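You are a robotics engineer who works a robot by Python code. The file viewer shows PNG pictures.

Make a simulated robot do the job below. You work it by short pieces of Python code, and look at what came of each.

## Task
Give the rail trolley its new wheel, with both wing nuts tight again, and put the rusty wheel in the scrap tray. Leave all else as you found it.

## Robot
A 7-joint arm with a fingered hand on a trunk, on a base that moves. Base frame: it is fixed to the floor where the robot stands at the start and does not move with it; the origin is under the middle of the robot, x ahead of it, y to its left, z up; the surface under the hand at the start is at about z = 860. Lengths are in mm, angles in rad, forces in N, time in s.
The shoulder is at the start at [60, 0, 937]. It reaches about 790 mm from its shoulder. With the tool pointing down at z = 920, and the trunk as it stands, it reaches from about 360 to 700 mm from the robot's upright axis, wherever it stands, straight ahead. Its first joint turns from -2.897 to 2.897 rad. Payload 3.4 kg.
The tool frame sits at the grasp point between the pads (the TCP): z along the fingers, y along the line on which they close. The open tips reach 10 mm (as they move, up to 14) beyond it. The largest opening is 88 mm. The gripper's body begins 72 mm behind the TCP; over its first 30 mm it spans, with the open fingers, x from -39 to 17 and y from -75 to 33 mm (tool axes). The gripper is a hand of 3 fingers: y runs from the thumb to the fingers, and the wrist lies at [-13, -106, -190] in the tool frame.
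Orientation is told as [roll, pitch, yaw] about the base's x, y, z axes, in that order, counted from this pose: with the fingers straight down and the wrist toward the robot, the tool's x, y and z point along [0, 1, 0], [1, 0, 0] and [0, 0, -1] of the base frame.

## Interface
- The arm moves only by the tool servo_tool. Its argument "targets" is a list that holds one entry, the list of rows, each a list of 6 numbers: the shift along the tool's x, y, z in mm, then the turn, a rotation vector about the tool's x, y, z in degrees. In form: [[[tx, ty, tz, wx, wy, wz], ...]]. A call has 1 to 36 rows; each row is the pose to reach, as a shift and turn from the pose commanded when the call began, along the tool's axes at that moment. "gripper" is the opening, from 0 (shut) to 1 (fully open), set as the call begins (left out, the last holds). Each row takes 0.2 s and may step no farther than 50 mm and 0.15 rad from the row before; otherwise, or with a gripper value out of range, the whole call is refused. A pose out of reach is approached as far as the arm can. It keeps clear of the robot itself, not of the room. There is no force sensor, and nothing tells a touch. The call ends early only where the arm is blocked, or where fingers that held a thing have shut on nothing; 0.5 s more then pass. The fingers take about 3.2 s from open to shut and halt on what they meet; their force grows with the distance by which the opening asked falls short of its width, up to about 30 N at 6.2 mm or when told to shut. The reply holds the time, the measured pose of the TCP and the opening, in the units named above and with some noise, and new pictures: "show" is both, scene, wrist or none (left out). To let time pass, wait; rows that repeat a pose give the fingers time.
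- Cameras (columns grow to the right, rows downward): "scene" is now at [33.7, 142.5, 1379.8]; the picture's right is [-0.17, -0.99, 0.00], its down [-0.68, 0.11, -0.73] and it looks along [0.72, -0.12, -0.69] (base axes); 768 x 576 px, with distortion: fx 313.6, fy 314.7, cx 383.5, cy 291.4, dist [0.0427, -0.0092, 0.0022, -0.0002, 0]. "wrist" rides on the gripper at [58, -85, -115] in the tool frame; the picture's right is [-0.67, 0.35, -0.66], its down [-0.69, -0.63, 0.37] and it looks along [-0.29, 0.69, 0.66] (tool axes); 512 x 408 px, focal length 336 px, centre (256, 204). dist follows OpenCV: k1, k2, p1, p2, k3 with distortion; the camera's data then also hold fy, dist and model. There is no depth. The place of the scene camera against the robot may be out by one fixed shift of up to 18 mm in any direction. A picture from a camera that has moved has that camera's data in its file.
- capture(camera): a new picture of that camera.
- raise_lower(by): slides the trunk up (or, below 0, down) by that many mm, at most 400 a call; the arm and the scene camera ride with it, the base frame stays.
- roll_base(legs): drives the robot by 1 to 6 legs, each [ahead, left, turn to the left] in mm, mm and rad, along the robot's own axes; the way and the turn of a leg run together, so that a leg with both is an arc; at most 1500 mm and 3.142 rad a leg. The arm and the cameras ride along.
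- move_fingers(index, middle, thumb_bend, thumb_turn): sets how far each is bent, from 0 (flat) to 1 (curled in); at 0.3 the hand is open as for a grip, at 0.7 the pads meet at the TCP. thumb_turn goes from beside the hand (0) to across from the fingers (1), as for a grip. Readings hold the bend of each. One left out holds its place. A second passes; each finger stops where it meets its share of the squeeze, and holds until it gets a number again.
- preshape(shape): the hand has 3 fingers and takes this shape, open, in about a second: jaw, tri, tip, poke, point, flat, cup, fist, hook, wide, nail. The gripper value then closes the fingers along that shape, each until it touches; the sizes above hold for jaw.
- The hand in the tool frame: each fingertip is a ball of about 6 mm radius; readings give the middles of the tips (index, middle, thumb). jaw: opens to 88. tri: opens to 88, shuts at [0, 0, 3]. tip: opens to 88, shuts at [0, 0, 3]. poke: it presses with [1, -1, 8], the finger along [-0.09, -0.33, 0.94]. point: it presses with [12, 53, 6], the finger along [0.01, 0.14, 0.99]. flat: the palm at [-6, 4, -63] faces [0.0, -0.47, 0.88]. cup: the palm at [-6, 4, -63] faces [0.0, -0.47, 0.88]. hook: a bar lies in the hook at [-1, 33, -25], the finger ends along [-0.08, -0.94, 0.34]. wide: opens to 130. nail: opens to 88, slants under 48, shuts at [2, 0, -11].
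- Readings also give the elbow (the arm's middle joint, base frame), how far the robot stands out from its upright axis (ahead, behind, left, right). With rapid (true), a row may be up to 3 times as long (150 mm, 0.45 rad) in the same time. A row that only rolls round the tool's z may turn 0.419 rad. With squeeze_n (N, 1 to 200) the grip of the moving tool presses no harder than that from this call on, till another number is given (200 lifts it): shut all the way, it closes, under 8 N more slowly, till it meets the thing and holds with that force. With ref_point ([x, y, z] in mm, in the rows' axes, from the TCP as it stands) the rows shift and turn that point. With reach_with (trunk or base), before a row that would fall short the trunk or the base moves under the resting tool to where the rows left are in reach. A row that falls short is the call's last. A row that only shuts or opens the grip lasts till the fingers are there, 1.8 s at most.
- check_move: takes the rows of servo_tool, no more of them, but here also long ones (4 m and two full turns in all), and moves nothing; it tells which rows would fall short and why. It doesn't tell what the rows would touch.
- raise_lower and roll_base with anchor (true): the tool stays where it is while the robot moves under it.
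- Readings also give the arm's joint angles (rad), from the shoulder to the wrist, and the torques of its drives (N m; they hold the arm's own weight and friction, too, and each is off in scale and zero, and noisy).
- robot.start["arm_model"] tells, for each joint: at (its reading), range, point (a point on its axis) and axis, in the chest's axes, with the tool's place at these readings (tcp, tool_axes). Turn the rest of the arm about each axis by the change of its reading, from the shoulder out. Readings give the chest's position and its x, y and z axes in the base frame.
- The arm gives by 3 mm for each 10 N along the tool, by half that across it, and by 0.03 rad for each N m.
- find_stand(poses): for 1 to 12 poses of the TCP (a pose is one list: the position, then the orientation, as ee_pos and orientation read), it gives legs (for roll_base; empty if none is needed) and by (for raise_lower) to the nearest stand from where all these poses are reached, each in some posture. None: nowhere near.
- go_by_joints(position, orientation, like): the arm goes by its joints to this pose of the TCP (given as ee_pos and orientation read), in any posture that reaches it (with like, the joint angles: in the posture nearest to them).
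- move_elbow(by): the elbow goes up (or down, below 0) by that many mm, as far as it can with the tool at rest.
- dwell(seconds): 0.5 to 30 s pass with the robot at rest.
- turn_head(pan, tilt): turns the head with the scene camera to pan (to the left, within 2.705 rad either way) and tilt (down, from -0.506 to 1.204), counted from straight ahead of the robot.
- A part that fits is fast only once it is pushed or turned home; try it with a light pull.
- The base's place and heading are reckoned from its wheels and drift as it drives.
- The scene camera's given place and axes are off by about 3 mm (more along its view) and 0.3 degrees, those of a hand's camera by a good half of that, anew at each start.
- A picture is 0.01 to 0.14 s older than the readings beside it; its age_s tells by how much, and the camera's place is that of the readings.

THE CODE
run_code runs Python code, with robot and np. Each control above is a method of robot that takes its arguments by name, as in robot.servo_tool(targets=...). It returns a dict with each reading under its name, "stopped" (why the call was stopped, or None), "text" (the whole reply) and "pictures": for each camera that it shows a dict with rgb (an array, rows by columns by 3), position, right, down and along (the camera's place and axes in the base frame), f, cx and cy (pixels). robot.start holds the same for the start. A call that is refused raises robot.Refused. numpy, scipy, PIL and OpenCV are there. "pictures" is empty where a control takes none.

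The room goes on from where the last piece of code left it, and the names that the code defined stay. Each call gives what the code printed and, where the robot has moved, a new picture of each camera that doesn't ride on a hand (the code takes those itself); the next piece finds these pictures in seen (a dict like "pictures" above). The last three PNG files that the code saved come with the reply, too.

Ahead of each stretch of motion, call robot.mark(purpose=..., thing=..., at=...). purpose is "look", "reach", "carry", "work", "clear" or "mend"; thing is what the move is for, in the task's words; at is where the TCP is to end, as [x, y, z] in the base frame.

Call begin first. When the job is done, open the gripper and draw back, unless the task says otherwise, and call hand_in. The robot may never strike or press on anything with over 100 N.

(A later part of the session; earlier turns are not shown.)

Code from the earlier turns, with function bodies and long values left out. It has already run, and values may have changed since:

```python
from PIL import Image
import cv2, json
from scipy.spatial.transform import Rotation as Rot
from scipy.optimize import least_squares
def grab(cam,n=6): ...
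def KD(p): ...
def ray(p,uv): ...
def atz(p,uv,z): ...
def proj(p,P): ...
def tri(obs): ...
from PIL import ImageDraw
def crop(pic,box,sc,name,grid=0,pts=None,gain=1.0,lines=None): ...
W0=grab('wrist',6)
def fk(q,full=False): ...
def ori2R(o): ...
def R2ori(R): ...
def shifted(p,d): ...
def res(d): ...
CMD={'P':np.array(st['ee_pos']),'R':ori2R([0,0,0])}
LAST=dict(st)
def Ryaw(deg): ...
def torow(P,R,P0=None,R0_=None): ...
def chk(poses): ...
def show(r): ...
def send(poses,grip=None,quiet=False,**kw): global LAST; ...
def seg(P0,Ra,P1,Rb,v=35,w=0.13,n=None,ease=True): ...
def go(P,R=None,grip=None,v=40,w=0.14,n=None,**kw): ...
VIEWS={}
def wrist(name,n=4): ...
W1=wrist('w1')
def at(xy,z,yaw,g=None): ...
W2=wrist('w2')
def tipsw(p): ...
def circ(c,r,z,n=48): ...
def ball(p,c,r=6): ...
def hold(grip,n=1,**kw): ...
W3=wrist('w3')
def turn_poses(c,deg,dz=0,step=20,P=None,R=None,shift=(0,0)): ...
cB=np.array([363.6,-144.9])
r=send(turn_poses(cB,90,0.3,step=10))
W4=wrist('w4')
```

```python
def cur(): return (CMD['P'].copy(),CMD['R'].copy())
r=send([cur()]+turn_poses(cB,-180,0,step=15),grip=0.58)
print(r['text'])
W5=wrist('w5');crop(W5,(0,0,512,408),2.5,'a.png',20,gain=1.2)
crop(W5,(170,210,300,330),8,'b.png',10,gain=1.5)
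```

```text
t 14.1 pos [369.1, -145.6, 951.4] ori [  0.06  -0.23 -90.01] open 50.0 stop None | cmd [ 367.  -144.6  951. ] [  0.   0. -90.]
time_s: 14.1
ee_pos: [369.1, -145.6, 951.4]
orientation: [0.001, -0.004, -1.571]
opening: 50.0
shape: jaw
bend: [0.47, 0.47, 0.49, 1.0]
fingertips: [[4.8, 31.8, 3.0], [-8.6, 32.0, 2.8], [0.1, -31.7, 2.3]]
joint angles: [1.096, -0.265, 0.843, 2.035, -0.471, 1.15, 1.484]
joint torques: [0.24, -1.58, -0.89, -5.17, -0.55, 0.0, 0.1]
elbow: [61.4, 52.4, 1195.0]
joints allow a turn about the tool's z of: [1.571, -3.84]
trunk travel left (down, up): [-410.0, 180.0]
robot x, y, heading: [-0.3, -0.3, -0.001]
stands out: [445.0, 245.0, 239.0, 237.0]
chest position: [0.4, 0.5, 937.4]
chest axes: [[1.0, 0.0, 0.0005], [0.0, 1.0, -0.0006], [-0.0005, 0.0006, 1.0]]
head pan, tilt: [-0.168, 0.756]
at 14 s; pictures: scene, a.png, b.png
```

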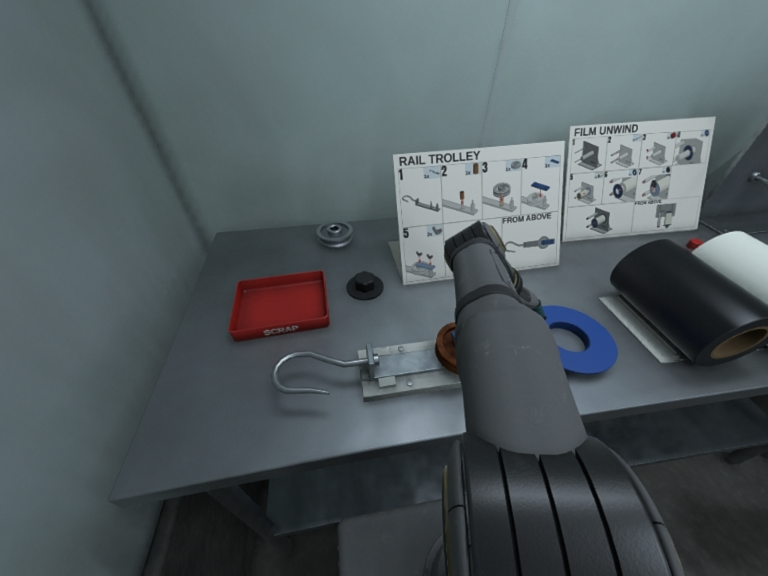

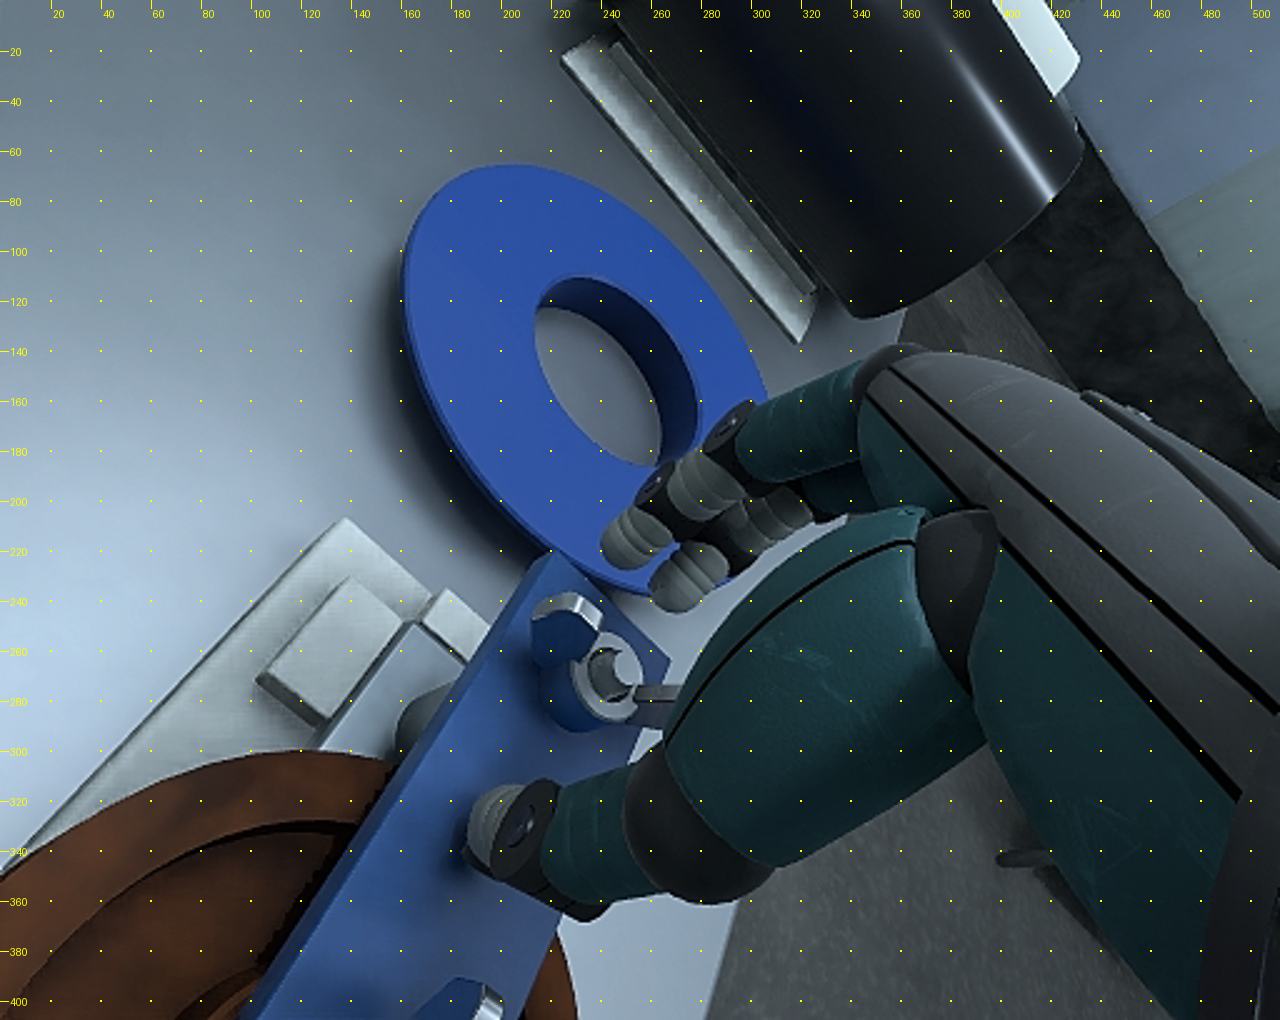

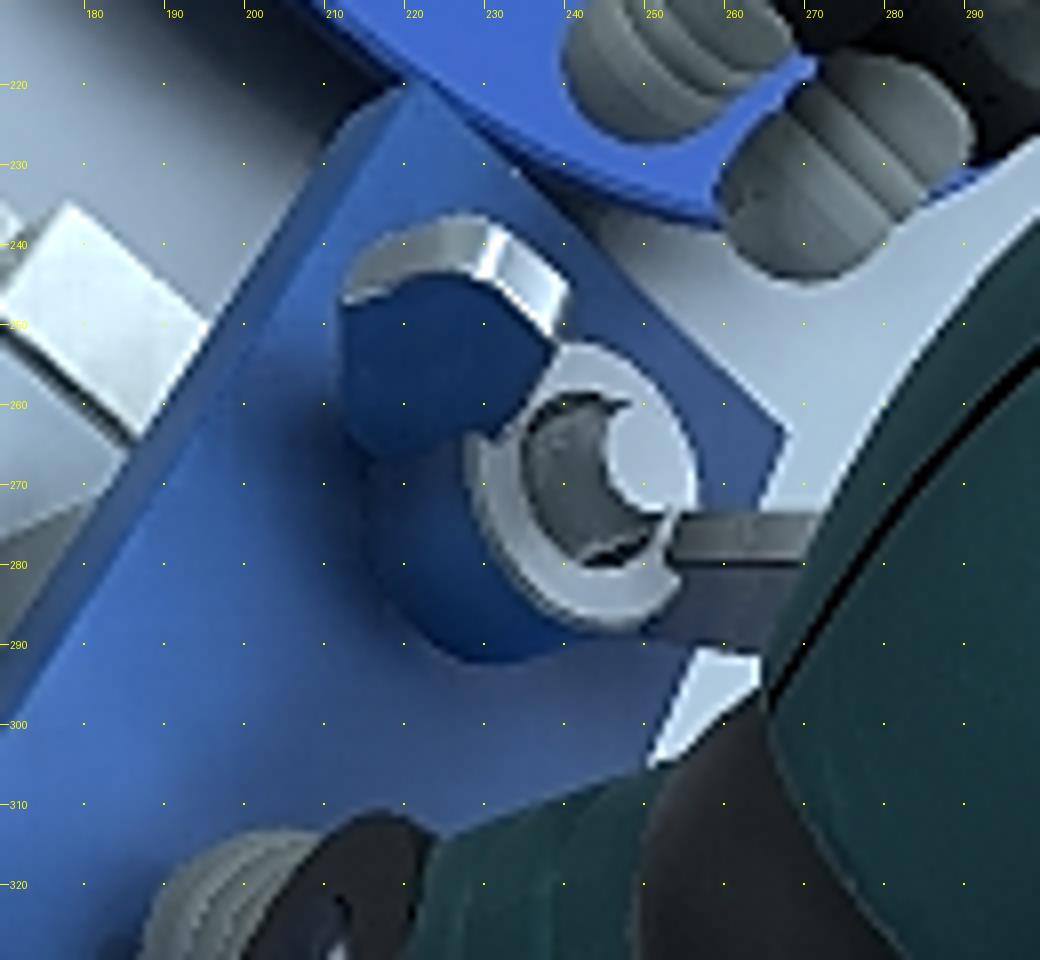

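```python
OBS={
'pl_fr':{'w0':(59.3,379),'w1':(185.7,283.7),'w2':(245.7,283),'w4':(240.3,341),'w5':(222,219)},
'pl_nr':{'w1':(182.5,341.7),'w3':(249.5,337.3),'w4':(182.3,293),'w5':(268.2,263.3)},
'jig_fr':{'w0':(75.5,356.3),'w1':(162.3,264.3),'w4':(202.5,402),'w5':(137.5,206.3)},
'jig_nr':{'w1':(149.5,398.5),'w4':(56,298)},
'blk_f':{'w0':(57.8,355.3),'w1':(147.5,269.3),'w4':(210.5,364),'w5':(140,230)},
'blk_n':{'w1':(134,384.5),'w2':(140.5,380.5),'w4':(101.5,279.5)},
'blk_n2':{'w1':(87.5,385.5),'w2':(97.5,351.5),'w4':(136,239)},
'studB':{'w0':(22.5,387),'w1':(163.8,304.2),'w2':(222,276),'w5':(251,266.5)},
'pl_nl':{'w2':(4.5,167),'w4':(270.5,146)},
'sheet':{'w0':(68,148),'w2':(171,36)},
}
def sheetpic(items,name,h=9,sc=9,cols=8,gain=1.3):
    n=len(items);w=2*h*sc;im=Image.new('RGB',(cols*(w+4),((n-1)//cols+1)*(w+4)))
    for i,(lab,p,uv) in enumerate(items):
        u,v=int(round(uv[0])),int(round(uv[1]))
        c=crop(p,(u-h,v-h,u+h,v+h),sc,'/tmp/t.jpg',0,pts=[uv],gain=gain);ImageDraw.Draw(c).text((2,2),lab,fill='yellow')
        im.paste(c,((i%cols)*(w+4),(i//cols)*(w+4)))
    im.save(name)
sheetpic([(k+' '+v,VIEWS[v],uv) for k in OBS for v,uv in OBS[k].items()],'a.png',gain=1.1)
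CAL=np.zeros(6)
def cal(p,c=None,e=None):
    c=CAL if c is None else c
    M=np.stack([p['right'],p['down'],p['along']],1);pos=np.array(p['position'])+M@c[:3];M=M@Rot.from_rotvec(np.radians(c[3:6])).as_matrix()
    if e is not None:
        Q=Rot.from_rotvec(np.radians(e[3:])).as_matrix();pos=p['tcp']+Q@(pos-p['tcp'])+e[:3];M=Q@M
    q=dict(p);q['position']=pos;q['right'],q['down'],q['along']=M.T;return q
TIPOBS=[('w2',0,(248.7,220)),('w2',1,(266.5,238.5)),('w5',0,(250.7,216.2)),('w5',1,(270,233.7))]
def ba(verbose=True):
    ks=list(OBS);vs=sorted({v for k in ks for v in OBS[k]})
    X0=np.array([tri([(VIEWS[v],uv) for v,uv in OBS[k].items()])[0] for k in ks])
    def res(x,lab=None):
        c=x[:6];E=x[6:6+6*len(vs)].reshape(-1,6);X=x[6+6*len(vs):].reshape(-1,3)
        cams={v:cal(VIEWS[v],c,E[i]) for i,v in enumerate(vs)};r=[]
        for j,k in enumerate(ks):
            for v,uv in OBS[k].items():
                d=proj(cams[v],X[j])[0]-uv;r+=list(d/0.5)
                if lab is not None and np.linalg.norm(d)>0.9: print(k,v,d)
        for v,i,uv in TIPOBS:
            d=proj(cal(VIEWS[v],c),tipsw(VIEWS[v])[i])[0]-uv;r+=list(d/1.5)
            if lab is not None: print('tip',v,i,d)
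        r+=list(c[:3]/2)+list(c[3:]/0.2)+list((E[:,:3]/0.3).ravel())+list((E[:,3:]/0.08).ravel())
        return np.array(r)
    f=least_squares(res,np.r_[np.zeros(6+6*len(vs)),X0.ravel()],loss='soft_l1')
    x=f.x;X=x[6+6*len(vs):].reshape(-1,3)
    if verbose:
        res(x,1);print('cal',x[:6],'sd',np.sqrt(np.diag(np.linalg.inv(f.jac.T@f.jac)))[:6])
        for i,v in enumerate(vs): print(v,x[6+6*i:12+6*i])
        for k,xx in zip(ks,X): print(k,xx)
    return x[:6],dict(zip(ks,X)),dict(zip(vs,x[6:6+6*len(vs)].reshape(-1,6)))
CAL,PTS,ERR=ba()
```

```text
tip w2 0 [1.84 2.95]
tip w2 1 [1.46 1.37]
tip w5 0 [-0.65 -2.96]
tip w5 1 [-2.65 -3.84]
cal [ 0.72 -0.26 -1.37 -0.02  0.05 -0.05] sd [0.75 0.61 1.17 0.15 0.16 0.14]
w0 [-0.09  0.01  0.   -0.01  0.04  0.  ]
w1 [ 0.12  0.09 -0.04  0.   -0.01 -0.  ]
w2 [ 0.19 -0.58  0.24 -0.02 -0.01 -0.01]
w3 [ 0.8   0.3   0.01  0.   -0.    0.  ]
w4 [-0.24 -0.41 -0.33  0.01  0.   -0.  ]
w5 [-0.71  0.26  0.06  0.01  0.    0.  ]
pl_fr [ 382.04 -167.15  941.45]
pl_nr [ 346.35 -167.35  941.61]
jig_fr [ 413.33 -178.99  880.22]
jig_nr [ 314.56 -179.36  879.22]
blk_f [ 403.64 -162.74  888.54]
blk_n [ 324.27 -162.57  888.19]
blk_n2 [ 324.35 -132.9   888.12]
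studB [ 364.03 -144.98  957.46]
pl_nl [345.93 -46.6  940.95]
sheet [601.21  -7.32 865.05]
at 14 s; pictures: a.png
```

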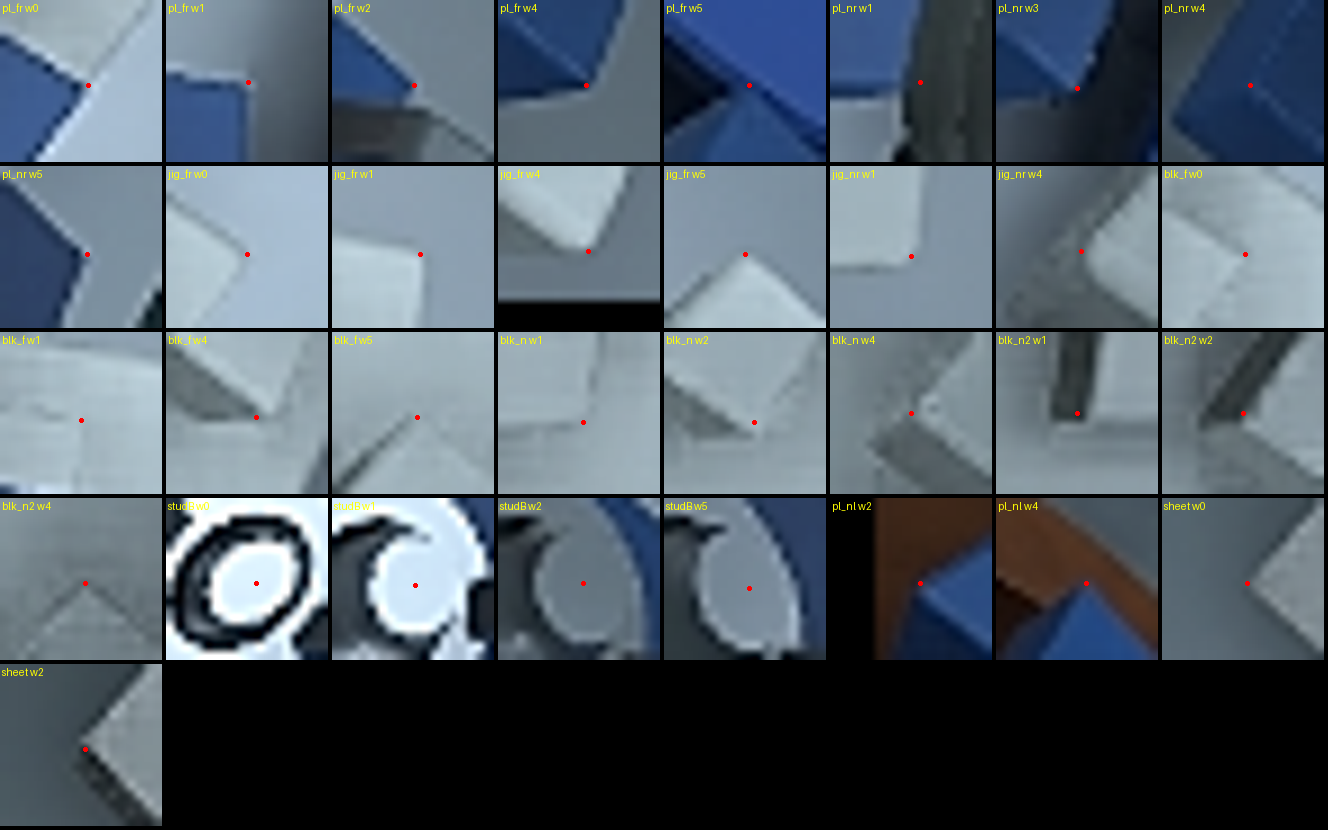

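```python
def Mof(p): 
    M=np.stack([p['right'],p['down'],p['along']],1);return Rot.from_matrix(M).as_matrix()
for k,p in VIEWS.items():
    R=ori2R(p['ori']);print(k,R.T@(p['position']-p['tcp']),np.degrees(Rot.from_matrix(R.T@Mof(p)).as_rotvec()))
p=robot.capture(camera='wrist');print(p['taken'],p['pictures']['wrist']['position'],W5['position'])
```

```text
w0 [  57.92  -84.9  -115.94] [-41.63  46.8  130.78]
w1 [  57.88  -85.94 -114.69] [-41.53  46.66 130.88]
w2 [  59.64  -86.2  -116.53] [-41.56  46.84 130.85]
w3 [  57.11  -86.38 -116.33] [-41.67  46.67 130.91]
w4 [  58.17  -84.78 -116.06] [-41.51  46.9  130.62]
w5 [  56.1   -85.75 -115.39] [-41.51  46.94 130.84]
 [ 425.1  -59.4 1066.5] [ 425.1  -59.4 1066.5]
at 14 s; pictures: none, as the robot has not moved
```

```python
CAM_T=np.array([57.9,-85.3,-115.4]);CAM_R=Rot.from_rotvec(np.radians([-41.57,46.8,130.81])).as_matrix()
def toolpose(p):
    R=Mof(p)@CAM_R.T;return p['position']-R@CAM_T,R
def tipsw(p):
    P,R=toolpose(p);return P+p['tips']@R.T
OBS['pl_fr'].update(w0=(59,379.2),w1=(185.5,284),w5=(221.9,219.3))
OBS['pl_nr'].pop('w1');OBS['pl_nr'].update(w5=(268,263.3))
OBS['jig_fr'].update(w4=(202.3,401.8),w0=(75.3,356.4));OBS['jig_nr'].update(w4=(56.2,298),w1=(149.7,398.9))
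OBS['blk_f'].update(w4=(212,364),w5=(140.3,230.1));OBS['blk_n'].update(w1=(134.4,384.3),w2=(140,381.3),w4=(101.8,279.3))
OBS['blk_n2'].update(w1=(88.9,386.3),w2=(97.4,352))
OBS['studB'].update(w0=(22.1,386.9),w1=(163.8,304.5),w2=(221.9,276.2),w5=(250.7,266.5));OBS['sheet']['w2']=(170.7,35.2)
CAL,PTS,ERR=ba()
def nutlines(p,c,zb,ang,R=np.eye(3),base=True):
    # zb: z of the nut's underside; ang: wing direction (deg from base x)
    L=[circ((0,0),8.5,10),circ((0,0),5,10)]
    if base: L.append(circ((0,0),9.5,0))
    w=np.array([(6.5,10),(12,21),(18,21),(20.5,18),(19.5,12),(9,2)])
    for sg in(1,-1):
        for t in(2,-2): L.append(np.stack([sg*w[:,0],t+0*w[:,0],w[:,1]],1))
    Q=R@Rot.from_euler('z',ang,degrees=True).as_matrix()
    return [proj(p,l@Q.T+[c[0],c[1],zb]) for l in L]
SB=PTS['studB']
c2=cal(W2,e=ERR['w2']);c5=cal(W5,e=ERR['w5'])
def zon(p,uv,c):
    o,d=ray(p,uv);t=np.dot(np.array(c[:2])-o[:2],d[:2])/np.dot(d[:2],d[:2]);return o+t*d
print(zon(c2,(215.3,279.3),SB),zon(c5,(242.3,270),SB), 'A',atz(c2,(95,165),SB[2]))
im1=crop(W2,(180,235,265,315),8,'t.jpg',gain=1.5,lines=nutlines(c2,SB,941,90))
im2=crop(W5,(200,225,285,305),8,'t.jpg',gain=1.5,lines=nutlines(c5,SB,941,0))
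im3=crop(W2,(45,115,140,205),7,'t.jpg',gain=1.5,lines=nutlines(c2,atz(c2,(95,165),SB[2]),941,90))
def side(ims,name):
    im=Image.new('RGB',(sum(i.width for i in ims),max(i.height for i in ims)));x=0
    for i in ims: im.paste(i,(x,0));x+=i.width
    im.save(name)
side([im1,im2,im3],'a.png')
```

```text
tip w2 0 [0.17 1.24]
tip w2 1 [ 0.04 -0.06]
tip w5 0 [ 1.13 -0.43]
tip w5 1 [-0.89 -1.33]
cal [ 0.96 -0.32 -0.92 -0.02  0.01 -0.05] sd [0.63 0.55 1.07 0.15 0.16 0.14]
w0 [-0.12 -0.02  0.01 -0.01  0.06  0.02]
w1 [ 0.09  0.14 -0.01  0.01 -0.01 -0.02]
w2 [ 0.36 -0.85  0.07 -0.04 -0.03  0.01]
w3 [ 0.73  0.35 -0.    0.   -0.    0.  ]
w4 [-0.26 -0.44 -0.21  0.02  0.02 -0.01]
w5 [-0.83  0.26  0.12  0.01 -0.01 -0.  ]
pl_fr [ 381.91 -167.01  941.82]
pl_nr [ 346.45 -167.15  941.84]
jig_fr [ 413.09 -178.83  880.7 ]
jig_nr [ 314.61 -179.22  880.06]
blk_f [ 403.55 -162.41  889.83]
blk_n [ 324.28 -162.49  889.13]
blk_n2 [ 324.19 -133.31  889.45]
studB [ 364.06 -144.99  957.7 ]
pl_nl [345.89 -47.33 941.67]
sheet [600.61  -7.3  865.74]
[ 364.02 -145.05  952.09] [ 364.05 -144.99  951.73] A [363.59 -69.66 957.7 ]
at 14 s; pictures: none, as the robot has not moved
```

View /workdir/runs/start0/a.png

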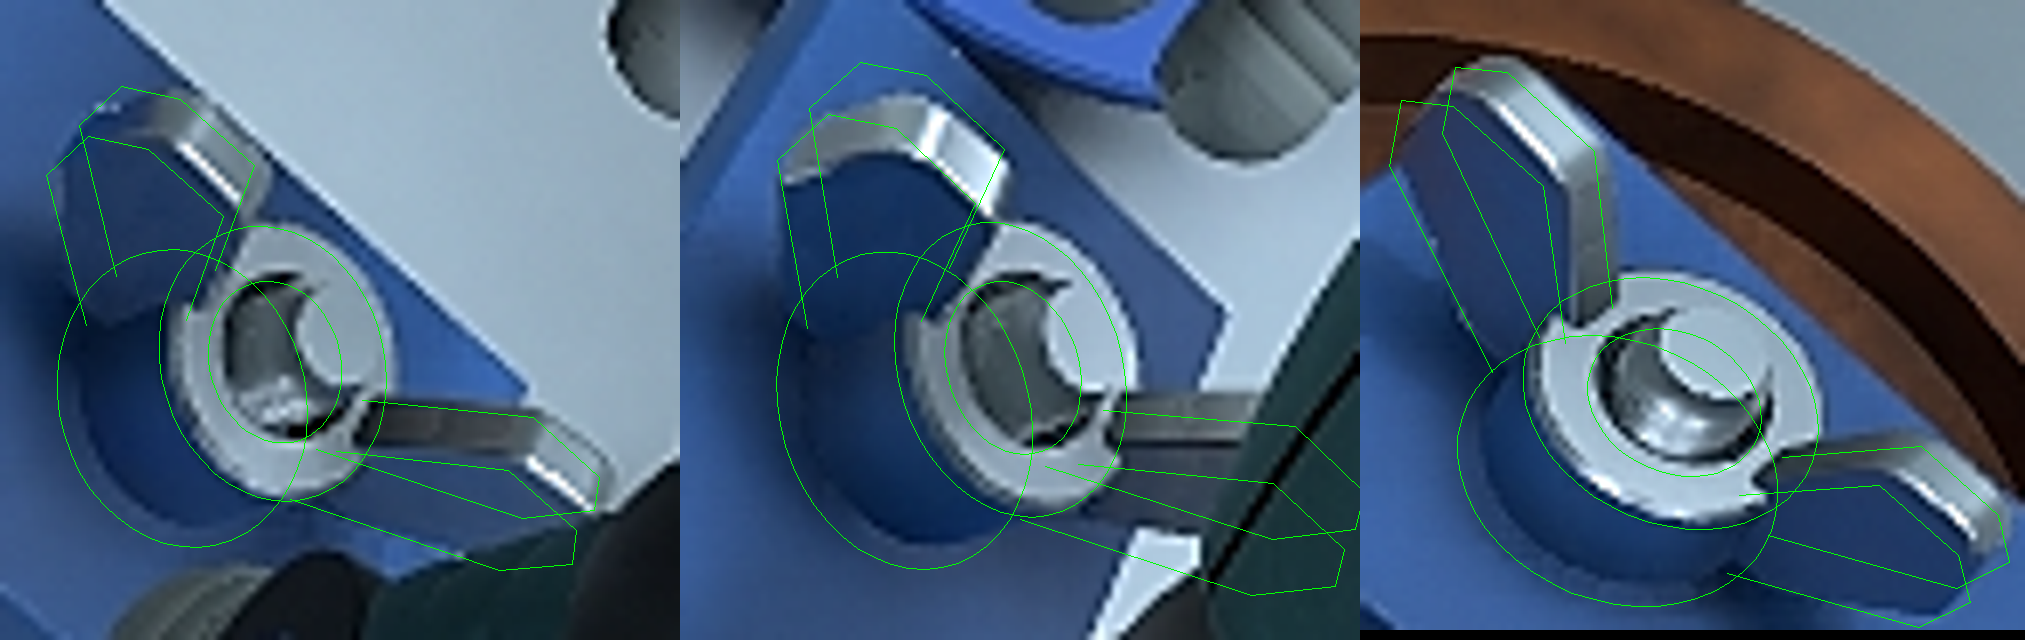

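```python
cB=np.array([363.6,-144.6]);G=np.array([-1.5,0.0,0])
P,R=at(cB,951.2,-90)
r=send([(P,R),(P,R)],grip=0.0,squeeze_n=12,show='wrist');print(r['fingertips'])
pw=r['pictures']['wrist'];print(ori2R(r['orientation']).T@(pw['position']-r['ee_pos']))
if r['opening']>18: r=hold(0.0);print(r['fingertips'])
W6=wrist('w6');im1=crop(W6,(190,215,300,325),7,'t.jpg',10,gain=1.5)
r=send(turn_poses(cB,180,0.6,step=15));print(r['fingertips'],r['joint torques'])
W7=wrist('w7');im2=crop(W7,(190,215,300,325),7,'t.jpg',10,gain=1.5)
side([im1,im2],'a.png')
```

```text
t 15.1 pos [366.3, -146.1, 951.1] ori [  0.06  -0.23 -89.95] open 29.2 stop None | cmd [ 365.1 -144.6  951.2] [  0.   0. -90.]
[[5.2, 18.6, 4.1], [-9.2, 23.6, 3.5], [-1.0, -22.5, 3.4]]
[  56.09  -85.49 -116.79]
t 16.0 pos [366.3, -145.6, 951.4] ori [  0.17  -0.11 -89.95] open 14.9 stop None | cmd [ 365.1 -144.6  951.2] [  0.   0. -90.]
[[5.3, 10.1, 3.5], [-9.1, 22.3, 3.8], [0.8, -13.9, 3.4]]
t 19.1 pos [360.5, -146.4, 951.1] ori [ 0.   -0.11 89.78] open 10.2 stop None | cmd [ 362.1 -144.6  951.8] [ 0.  0. 90.]
[[5.2, 6.5, 3.5], [-9.0, 16.2, 2.4], [-1.2, -10.6, 1.9]] [-2.44, -6.8, 1.64, -6.29, 2.49, -0.44, -0.2]
at 19 s; pictures: scene, a.png
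```

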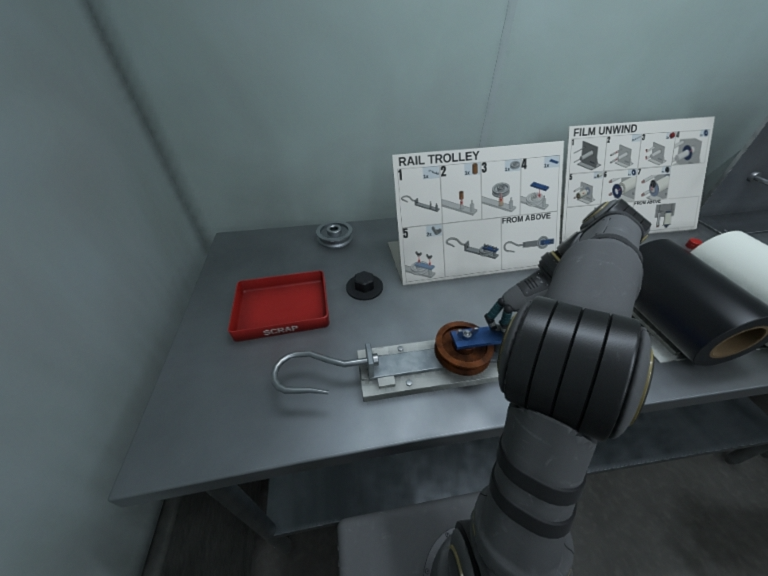

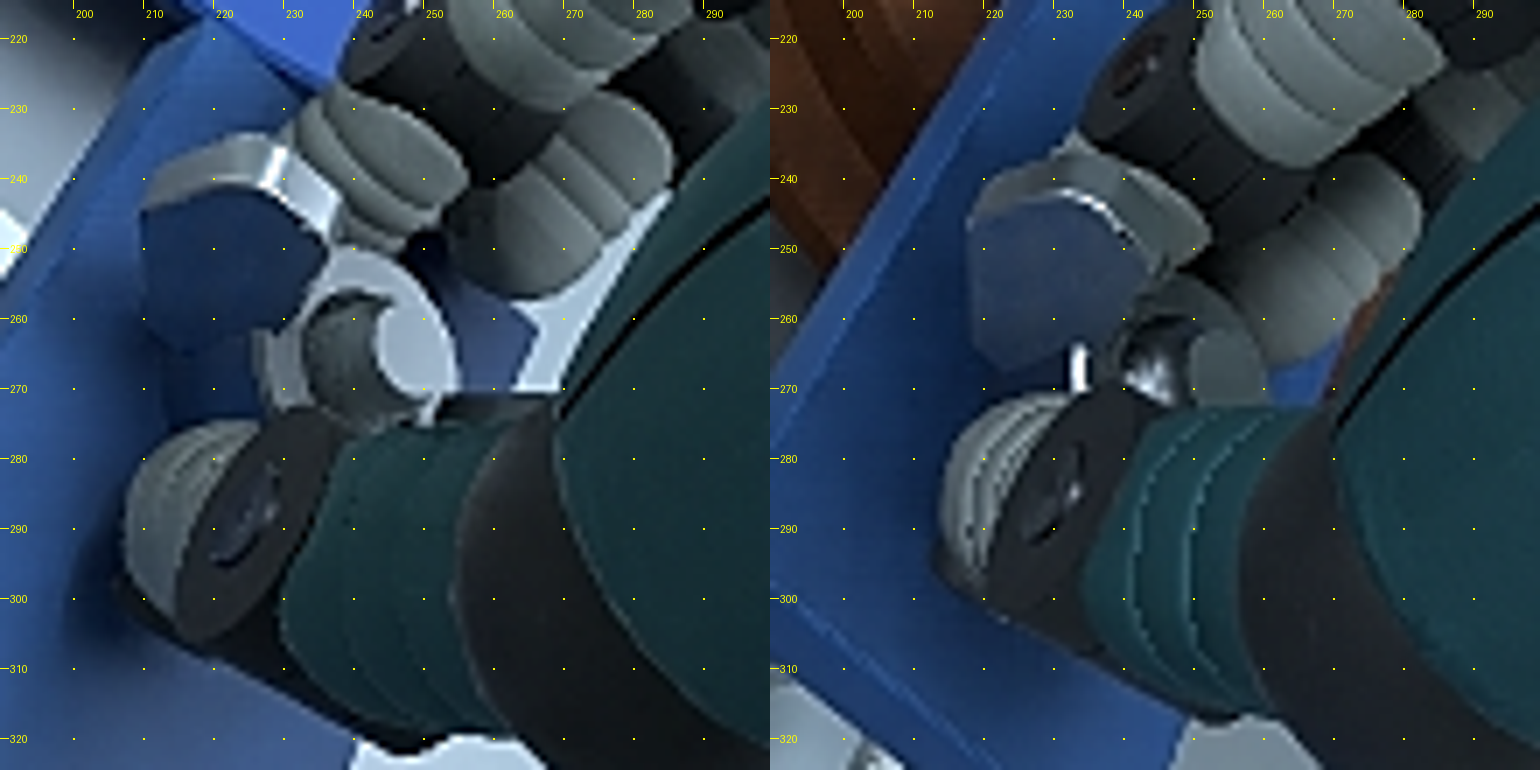

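```python
WING=np.array([(6.5,10),(11.5,21),(17,21),(19.5,18),(18.5,11),(8.2,2)])
def nutlines(p,c,zb,ang,R=np.eye(3),base=True):
    L=[circ((0,0),8.1,10),circ((0,0),4.7,10)]
    if base: L.append(circ((0,0),8.1,0))
    for sg in(1,-1):
        for t in(1.9,-1.9): L.append(np.stack([sg*WING[:,0],t+0*WING[:,0],WING[:,1]],1))
    Q=R@Rot.from_euler('z',ang,degrees=True).as_matrix()
    return [proj(p,l@Q.T+[c[0],c[1],zb]) for l in L]
c7=cal(W7);sb=atz(c7,(254.8,267.7),957.7);print(sb,toolpose(W7)[0])
c6=cal(W6);sb6=atz(c6,(248.5,264.3),957.7);print(sb6,toolpose(W6)[0])
im1=crop(W6,(205,230,265,290),12,'t.jpg',gain=1.5,lines=nutlines(c6,sb6,942.3,6,base=False)+[proj(c6,circ(sb6,2.9,957.7))])
im2=crop(W7,(210,230,270,290),12,'t.jpg',gain=2,lines=nutlines(c7,sb,943,4,base=False)+[proj(c7,circ(sb,2.9,957.7))])
side([im1,im2],'a.png')
print(LAST['text'])
```

```text
[ 365.09 -145.24  957.7 ] [ 359.97 -146.98  952.31]
[ 362.91 -146.72  957.7 ] [ 364.66 -145.59  952.86]
time_s: 19.1
ee_pos: [360.5, -146.4, 951.1]
orientation: [0.0, -0.002, 1.567]
opening: 10.2
shape: jaw
bend: [0.69, 0.62, 0.66, 1.0]
fingertips: [[5.2, 6.5, 3.5], [-9.0, 16.2, 2.4], [-1.2, -10.6, 1.9]]
joint angles: [0.072, 0.295, -0.726, 1.58, 0.637, 1.82, -2.382]
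joint torques: [-2.44, -6.8, 1.64, -6.29, 2.49, -0.44, -0.2]
elbow: [157.6, -30.2, 1178.3]
joints allow a turn about the tool's z of: [4.712, -0.698]
trunk travel left (down, up): [-410.0, 180.0]
robot x, y, heading: [-0.4, -0.4, -0.001]
stands out: [423.0, 245.0, 237.0, 313.0]
chest position: [-2.8, -0.7, 937.1]
chest axes: [[1.0, -0.0002, 0.0016], [0.0002, 1.0, 0.0003], [-0.0016, -0.0003, 1.0]]
head pan, tilt: [-0.168, 0.756]
at 19 s; pictures: a.png
```

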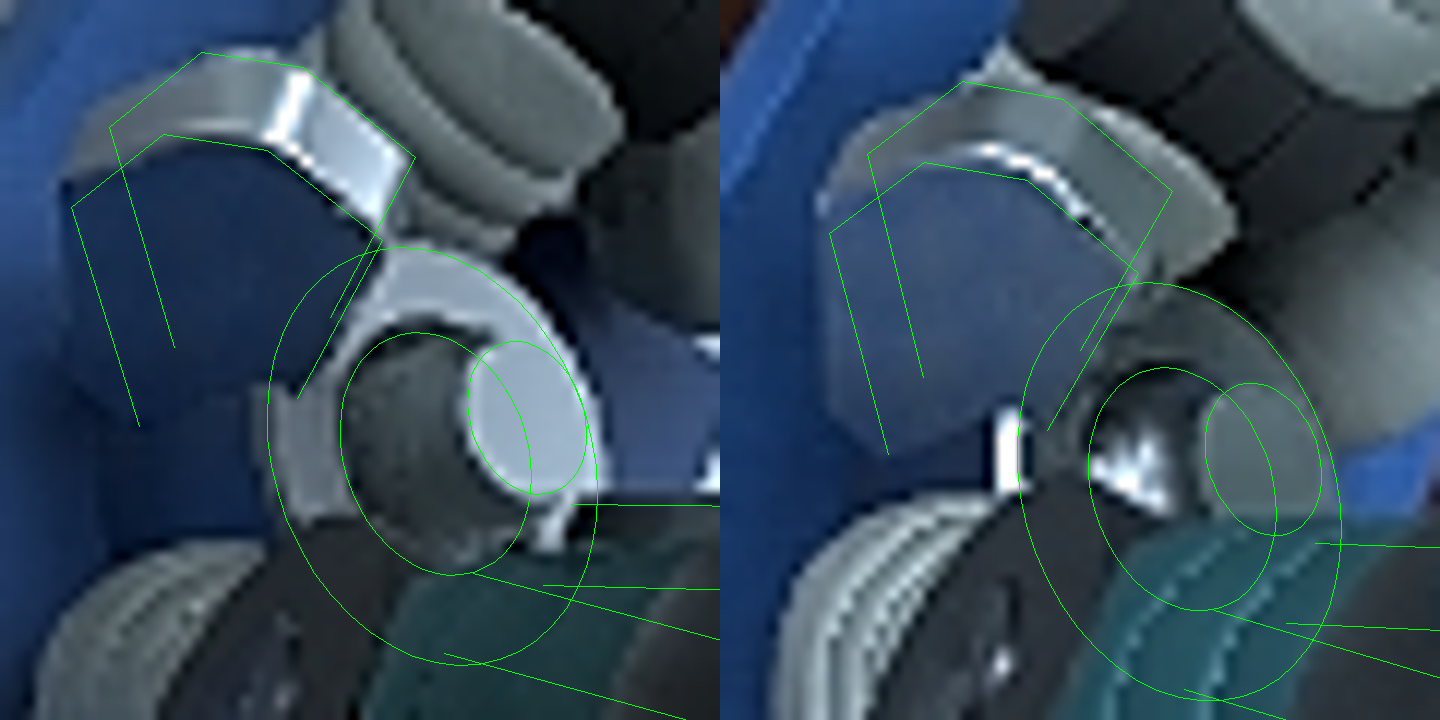

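```python
robot.mark(purpose='reach',thing='right wing nut',at=[364,-129,960])
P0,Ra=cur()
poses=[(P0+[0,0,0.5],Ra),(P0+[0,0,3],Ra),(P0+[0,0,16],Ra)]
P1=P0+[0,0,26]
tp=turn_poses(P1,-90,6,step=15,P=P1,R=Ra,shift=(1.5,15))
r=send(poses+[(P1,Ra)]+tp,grip=0.4,squeeze_n=200)
r=robot.preshape(shape='poke');LAST=r;print(r['text'])
W8=wrist('w8');crop(W8,(0,0,512,408),2.5,'a.png',20,gain=1.2)
```

```text
Traceback (most recent call last):
  File "code21", line 7, in <module>
    r=send(poses+[(P1,Ra)]+tp,grip=0.4,squeeze_n=200)
  File "code8", line 10, in send
    r=robot.servo_tool(**a)
Refused: row 5 steps farther than a row can; nothing moved
at 19 s; pictures: scene
```

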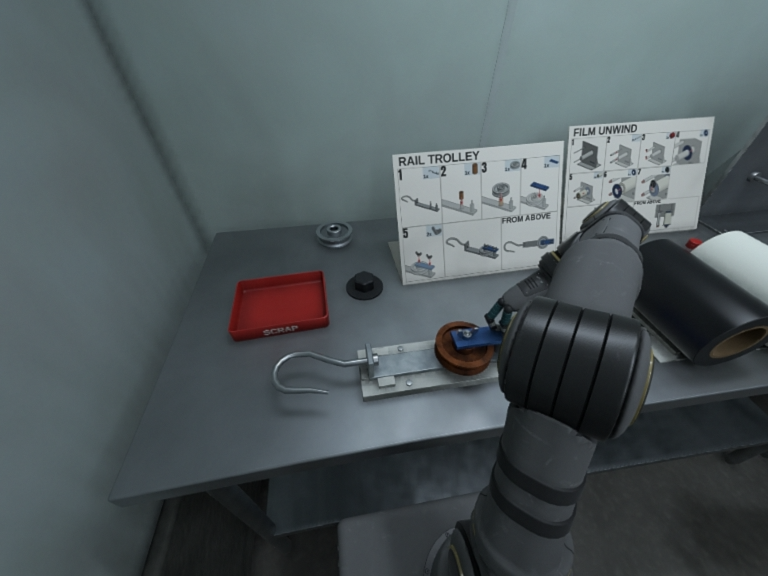

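```python
P0,Ra=cur()
poses=[(P0,Ra),(P0+[0,0,8],Ra)]
P1=P0+[0,0,24]
tp=turn_poses(P1,-90,6,step=8.2,P=P1,R=Ra,shift=(1.5,15))
r=send(poses+[(P1,Ra)]+tp,grip=0.35,squeeze_n=200)
r=robot.preshape(shape='poke');LAST=r;print(r['text'])
W8=wrist('w8');crop(W8,(0,0,512,408),2.5,'a.png',20,gain=1.2)
```

```text
t 23.4 pos [365.1, -130.7, 982.3] ori [ 0.06  0.06 -0.06] open 31.4 stop None | cmd [ 363.6 -129.6  981.8] [0. 0. 0.]
time_s: 25.0
ee_pos: [365.2, -130.6, 982.5]
orientation: [-0.001, -0.001, -0.001]
opening: 0.0
shape: poke
bend: [0.69, 0.9, 1.0, 0.95]
fingertips: [[0.8, 3.2, 4.3], [-8.2, -2.6, -35.3], [9.2, 0.7, -32.9]]
joint angles: [0.192, -0.41, -0.332, 2.128, 0.243, 0.852, -0.644]
joint torques: [-0.04, -2.0, 0.62, -5.29, 0.16, -0.27, 0.08]
elbow: [-15.0, 3.6, 1188.5]
trunk travel left (down, up): [-410.0, 180.0]
robot x, y, heading: [-0.3, -0.3, -0.001]
stands out: [403.0, 245.0, 238.0, 237.0]
chest position: [-1.1, 0.7, 935.9]
chest axes: [[1.0, 0.0, 0.0008], [0.0, 1.0, -0.0004], [-0.0008, 0.0004, 1.0]]
head pan, tilt: [-0.168, 0.756]
at 25 s; pictures: scene, a.png
```

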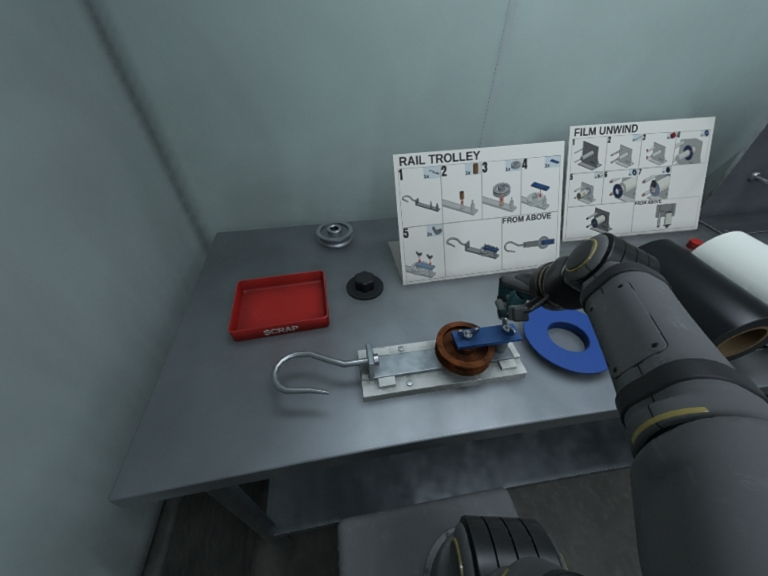

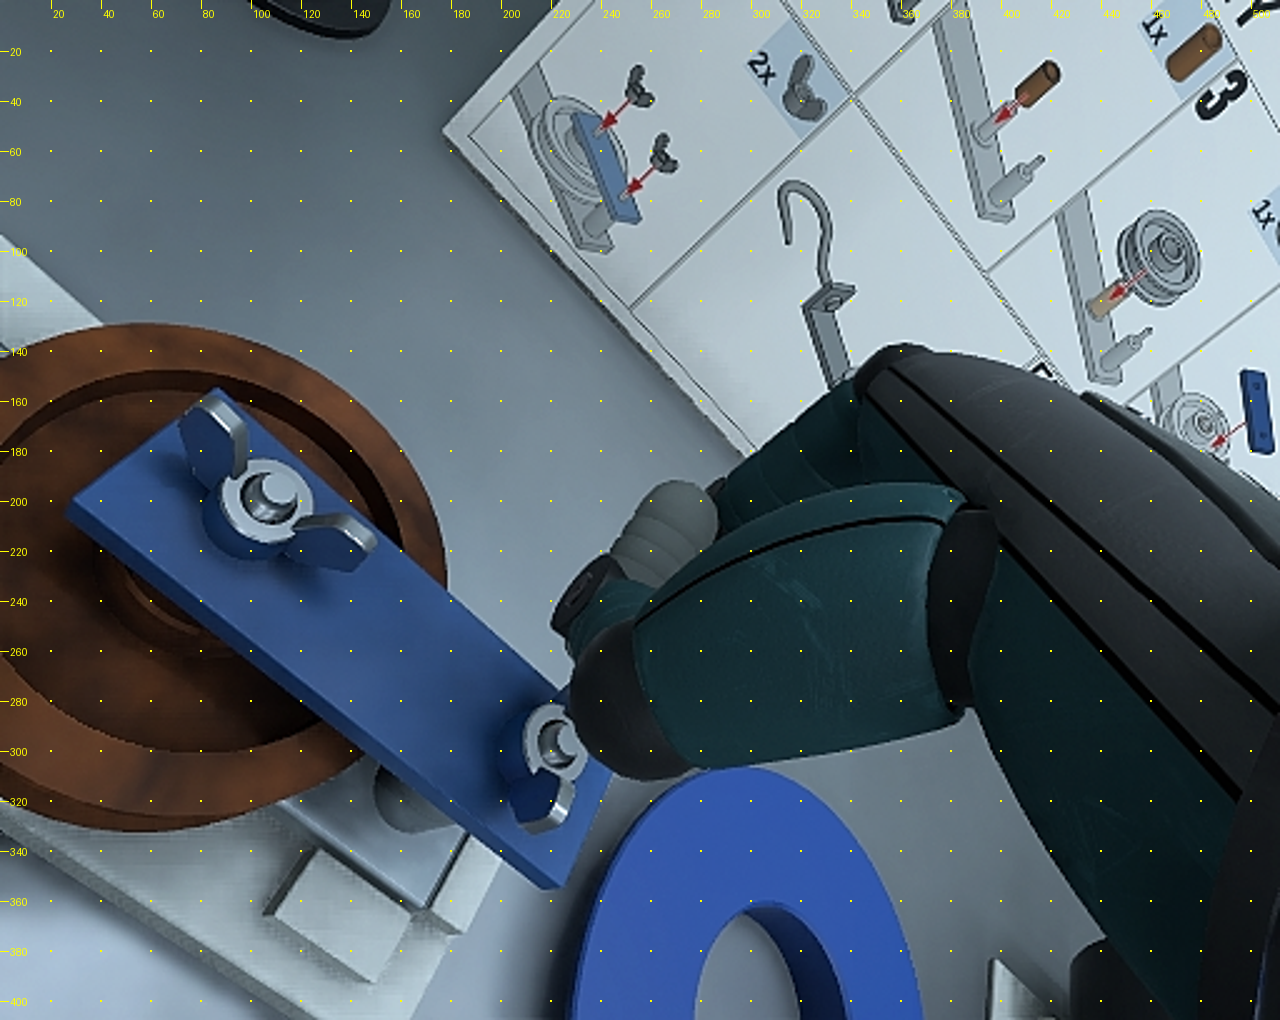

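```python
OFF=np.array([1.0,-0.8,0.7])
def spin_poses(c,a0,a1,z0,z1,r=16.3,step=30,tip=(0.8,3.2,4.3)):
    R=CMD['R'];n=max(1,int(np.ceil(abs(a1-a0)/step)));out=[]
    for i in range(0,n+1):
        a=np.radians(a0+(a1-a0)*i/n)
        out.append((np.array([c[0]+r*np.cos(a),c[1]+r*np.sin(a),z0+(z1-z0)*i/n])-R@np.array(tip)-OFF,R))
    return out
SBxy=np.array([364.0,-145.0]);SAxy=np.array([363.8,-69.8])
robot.mark(purpose='work',thing='right wing nut',at=[368,-159,963])
sp=spin_poses(SBxy,90,660,957.5,958.7,step=22)
r=send([(sp[0][0]+[0,0,9],sp[0][1])]+sp);print(r['fingertips'],r['joint torques'])
W9=wrist('w9');crop(W9,(130,190,290,350),6,'a.png',10,gain=1.5)
```

```text
t 31.3 pos [366.2, -160.8, 962.4] ori [-0.06 -0.06 -0.06] open 0.0 stop None | cmd [ 367.95 -159.12  962.3 ] [0. 0. 0.]
[[2.1, -1.4, 2.2], [-8.0, -2.8, -40.0], [4.7, -2.6, -33.1]] [-1.0, -2.33, 1.58, -4.97, 0.64, -0.47, 0.15]
at 32 s; pictures: scene, a.png
```

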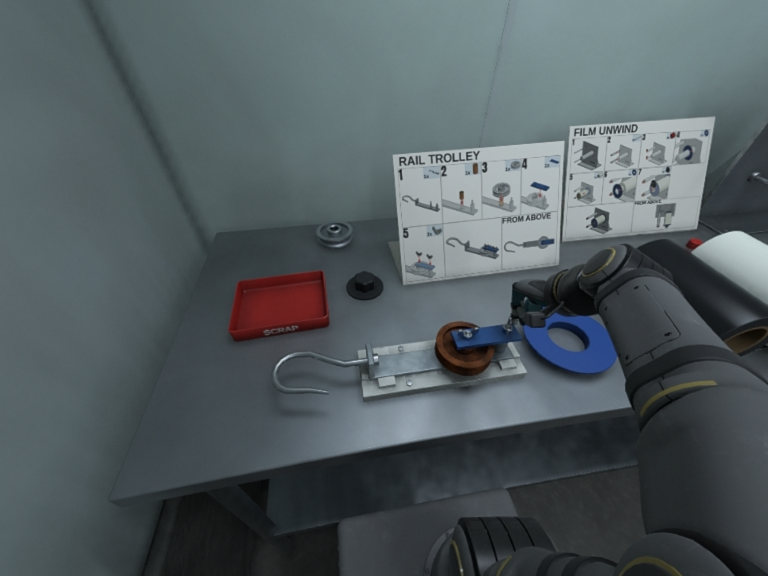

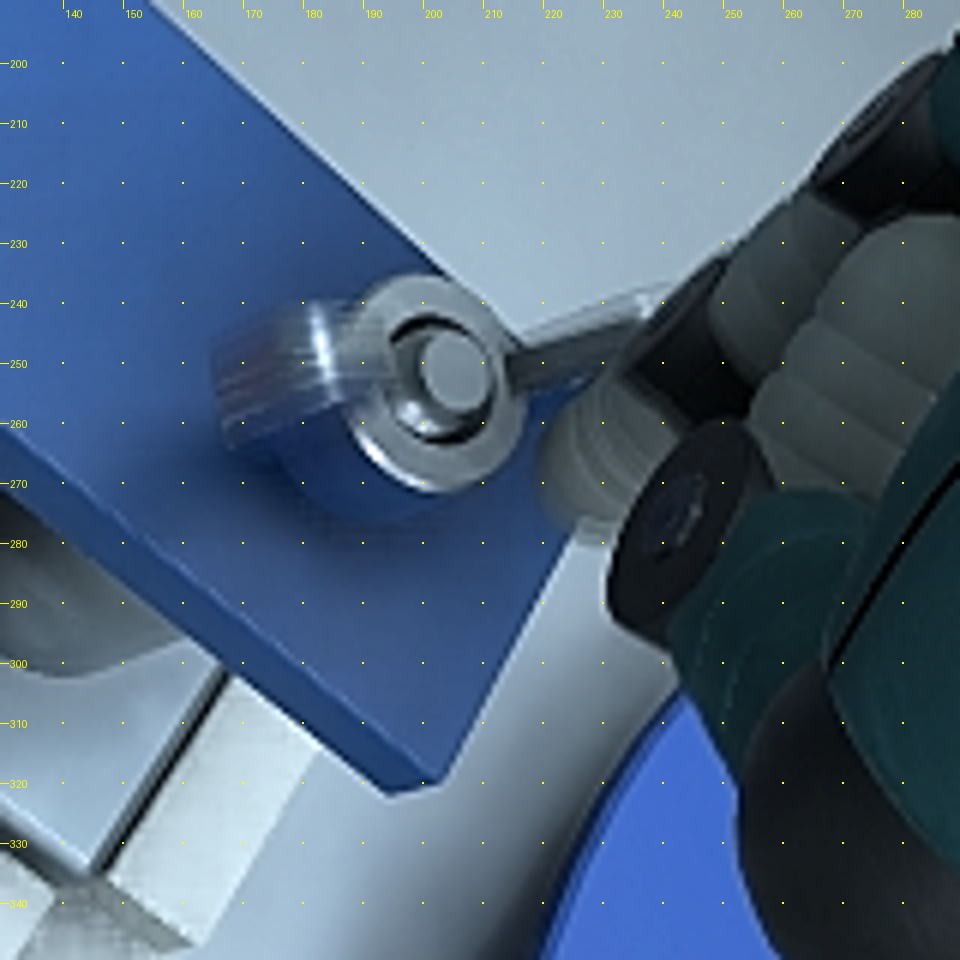

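```python
def wrist(name,n=3):
    last=None
    for i in range(12):
        q=robot.capture(camera='wrist')['pictures']['wrist']
        if last is not None and np.allclose(q['position'],last['position'],atol=0.11) and np.percentile(np.abs(cv2.GaussianBlur(q['rgb'].astype(np.float32)-last['rgb'],(5,5),1.2)),99.9)<8: break
        last=q
    p=grab('wrist',n);p['tcp']=np.array(LAST['ee_pos']);p['ori']=np.array(LAST['orientation']);p['tips']=np.array(LAST['fingertips']);p['cmd']=dict(CMD);VIEWS[name]=p;return p
W9=wrist('w9');c=cal(W9);sb=atz(c,(205.3,251.3),957.7);print(sb,toolpose(W9)[0],zon(c,(202,252.5),sb))
im1=crop(W9,(160,215,260,295),8,'t.jpg',10,gain=1.5)
im2=crop(W9,(160,215,260,295),8,'t.jpg',10,gain=1.5,lines=nutlines(c,sb,944.6,-35))
side([im1,im2],'a.png')
```

```text
[ 366.21 -144.34  957.7 ] [ 367.94 -159.51  963.71] [ 366.28 -144.19  955.14]
at 32 s; pictures: a.png
```

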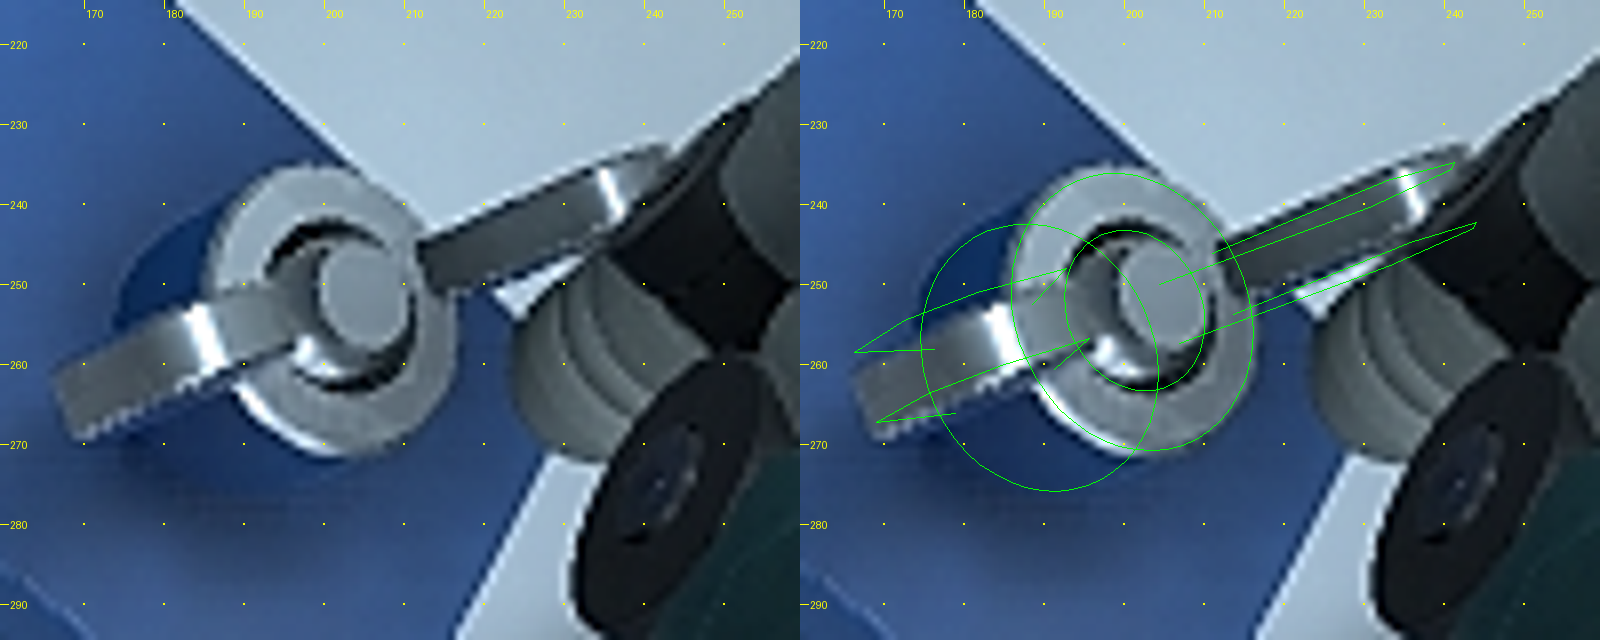

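```python
TIP=(1.5,1.0,2.4)
def spin(c,a0,turns,zb,pitch=1.25,h=14.5,step=24,r_=16.3):
    sp=spin_poses(c,a0,a0+360*turns,zb+h,zb+h+pitch*turns,r=r_,step=step,tip=TIP)[1:]
    r=send(sp);print(r['fingertips'][0],r['joint torques']);return r
def nutview(name,c,zb,ang,box=(155,205,265,305),out='a.png'):
    p=wrist(name);q=cal(p)
    side([crop(p,box,7,'t.jpg',10,gain=1.5),crop(p,box,7,'t.jpg',10,gain=1.5,lines=nutlines(q,c,zb,ang)+[proj(q,circ(c,2.9,957.7))]+[proj(q,PLATE)])],out);return p
PLATE=np.array([[381.9,-167.1,941.8],[346.2,-167.1,941.8],[346.0,-47.4,941.8],[381.7,-47.4,941.8],[381.9,-167.1,941.8]])
spin(SBxy,-60,2,944.7)
p=nutview('w10',SBxy,947.2,-32)
```

```text
t 38.9 pos [372.3, -160.5, 962.9] ori [-0.06  0.06 -0.06] open 0.0 stop None | cmd [ 370.15 -159.82  963.4 ] [0. 0. 0.]
[2.0, -1.8, 2.0] [-0.34, -2.44, 0.93, -5.05, 0.29, -0.3, 0.06]
at 39 s; pictures: scene, a.png
```

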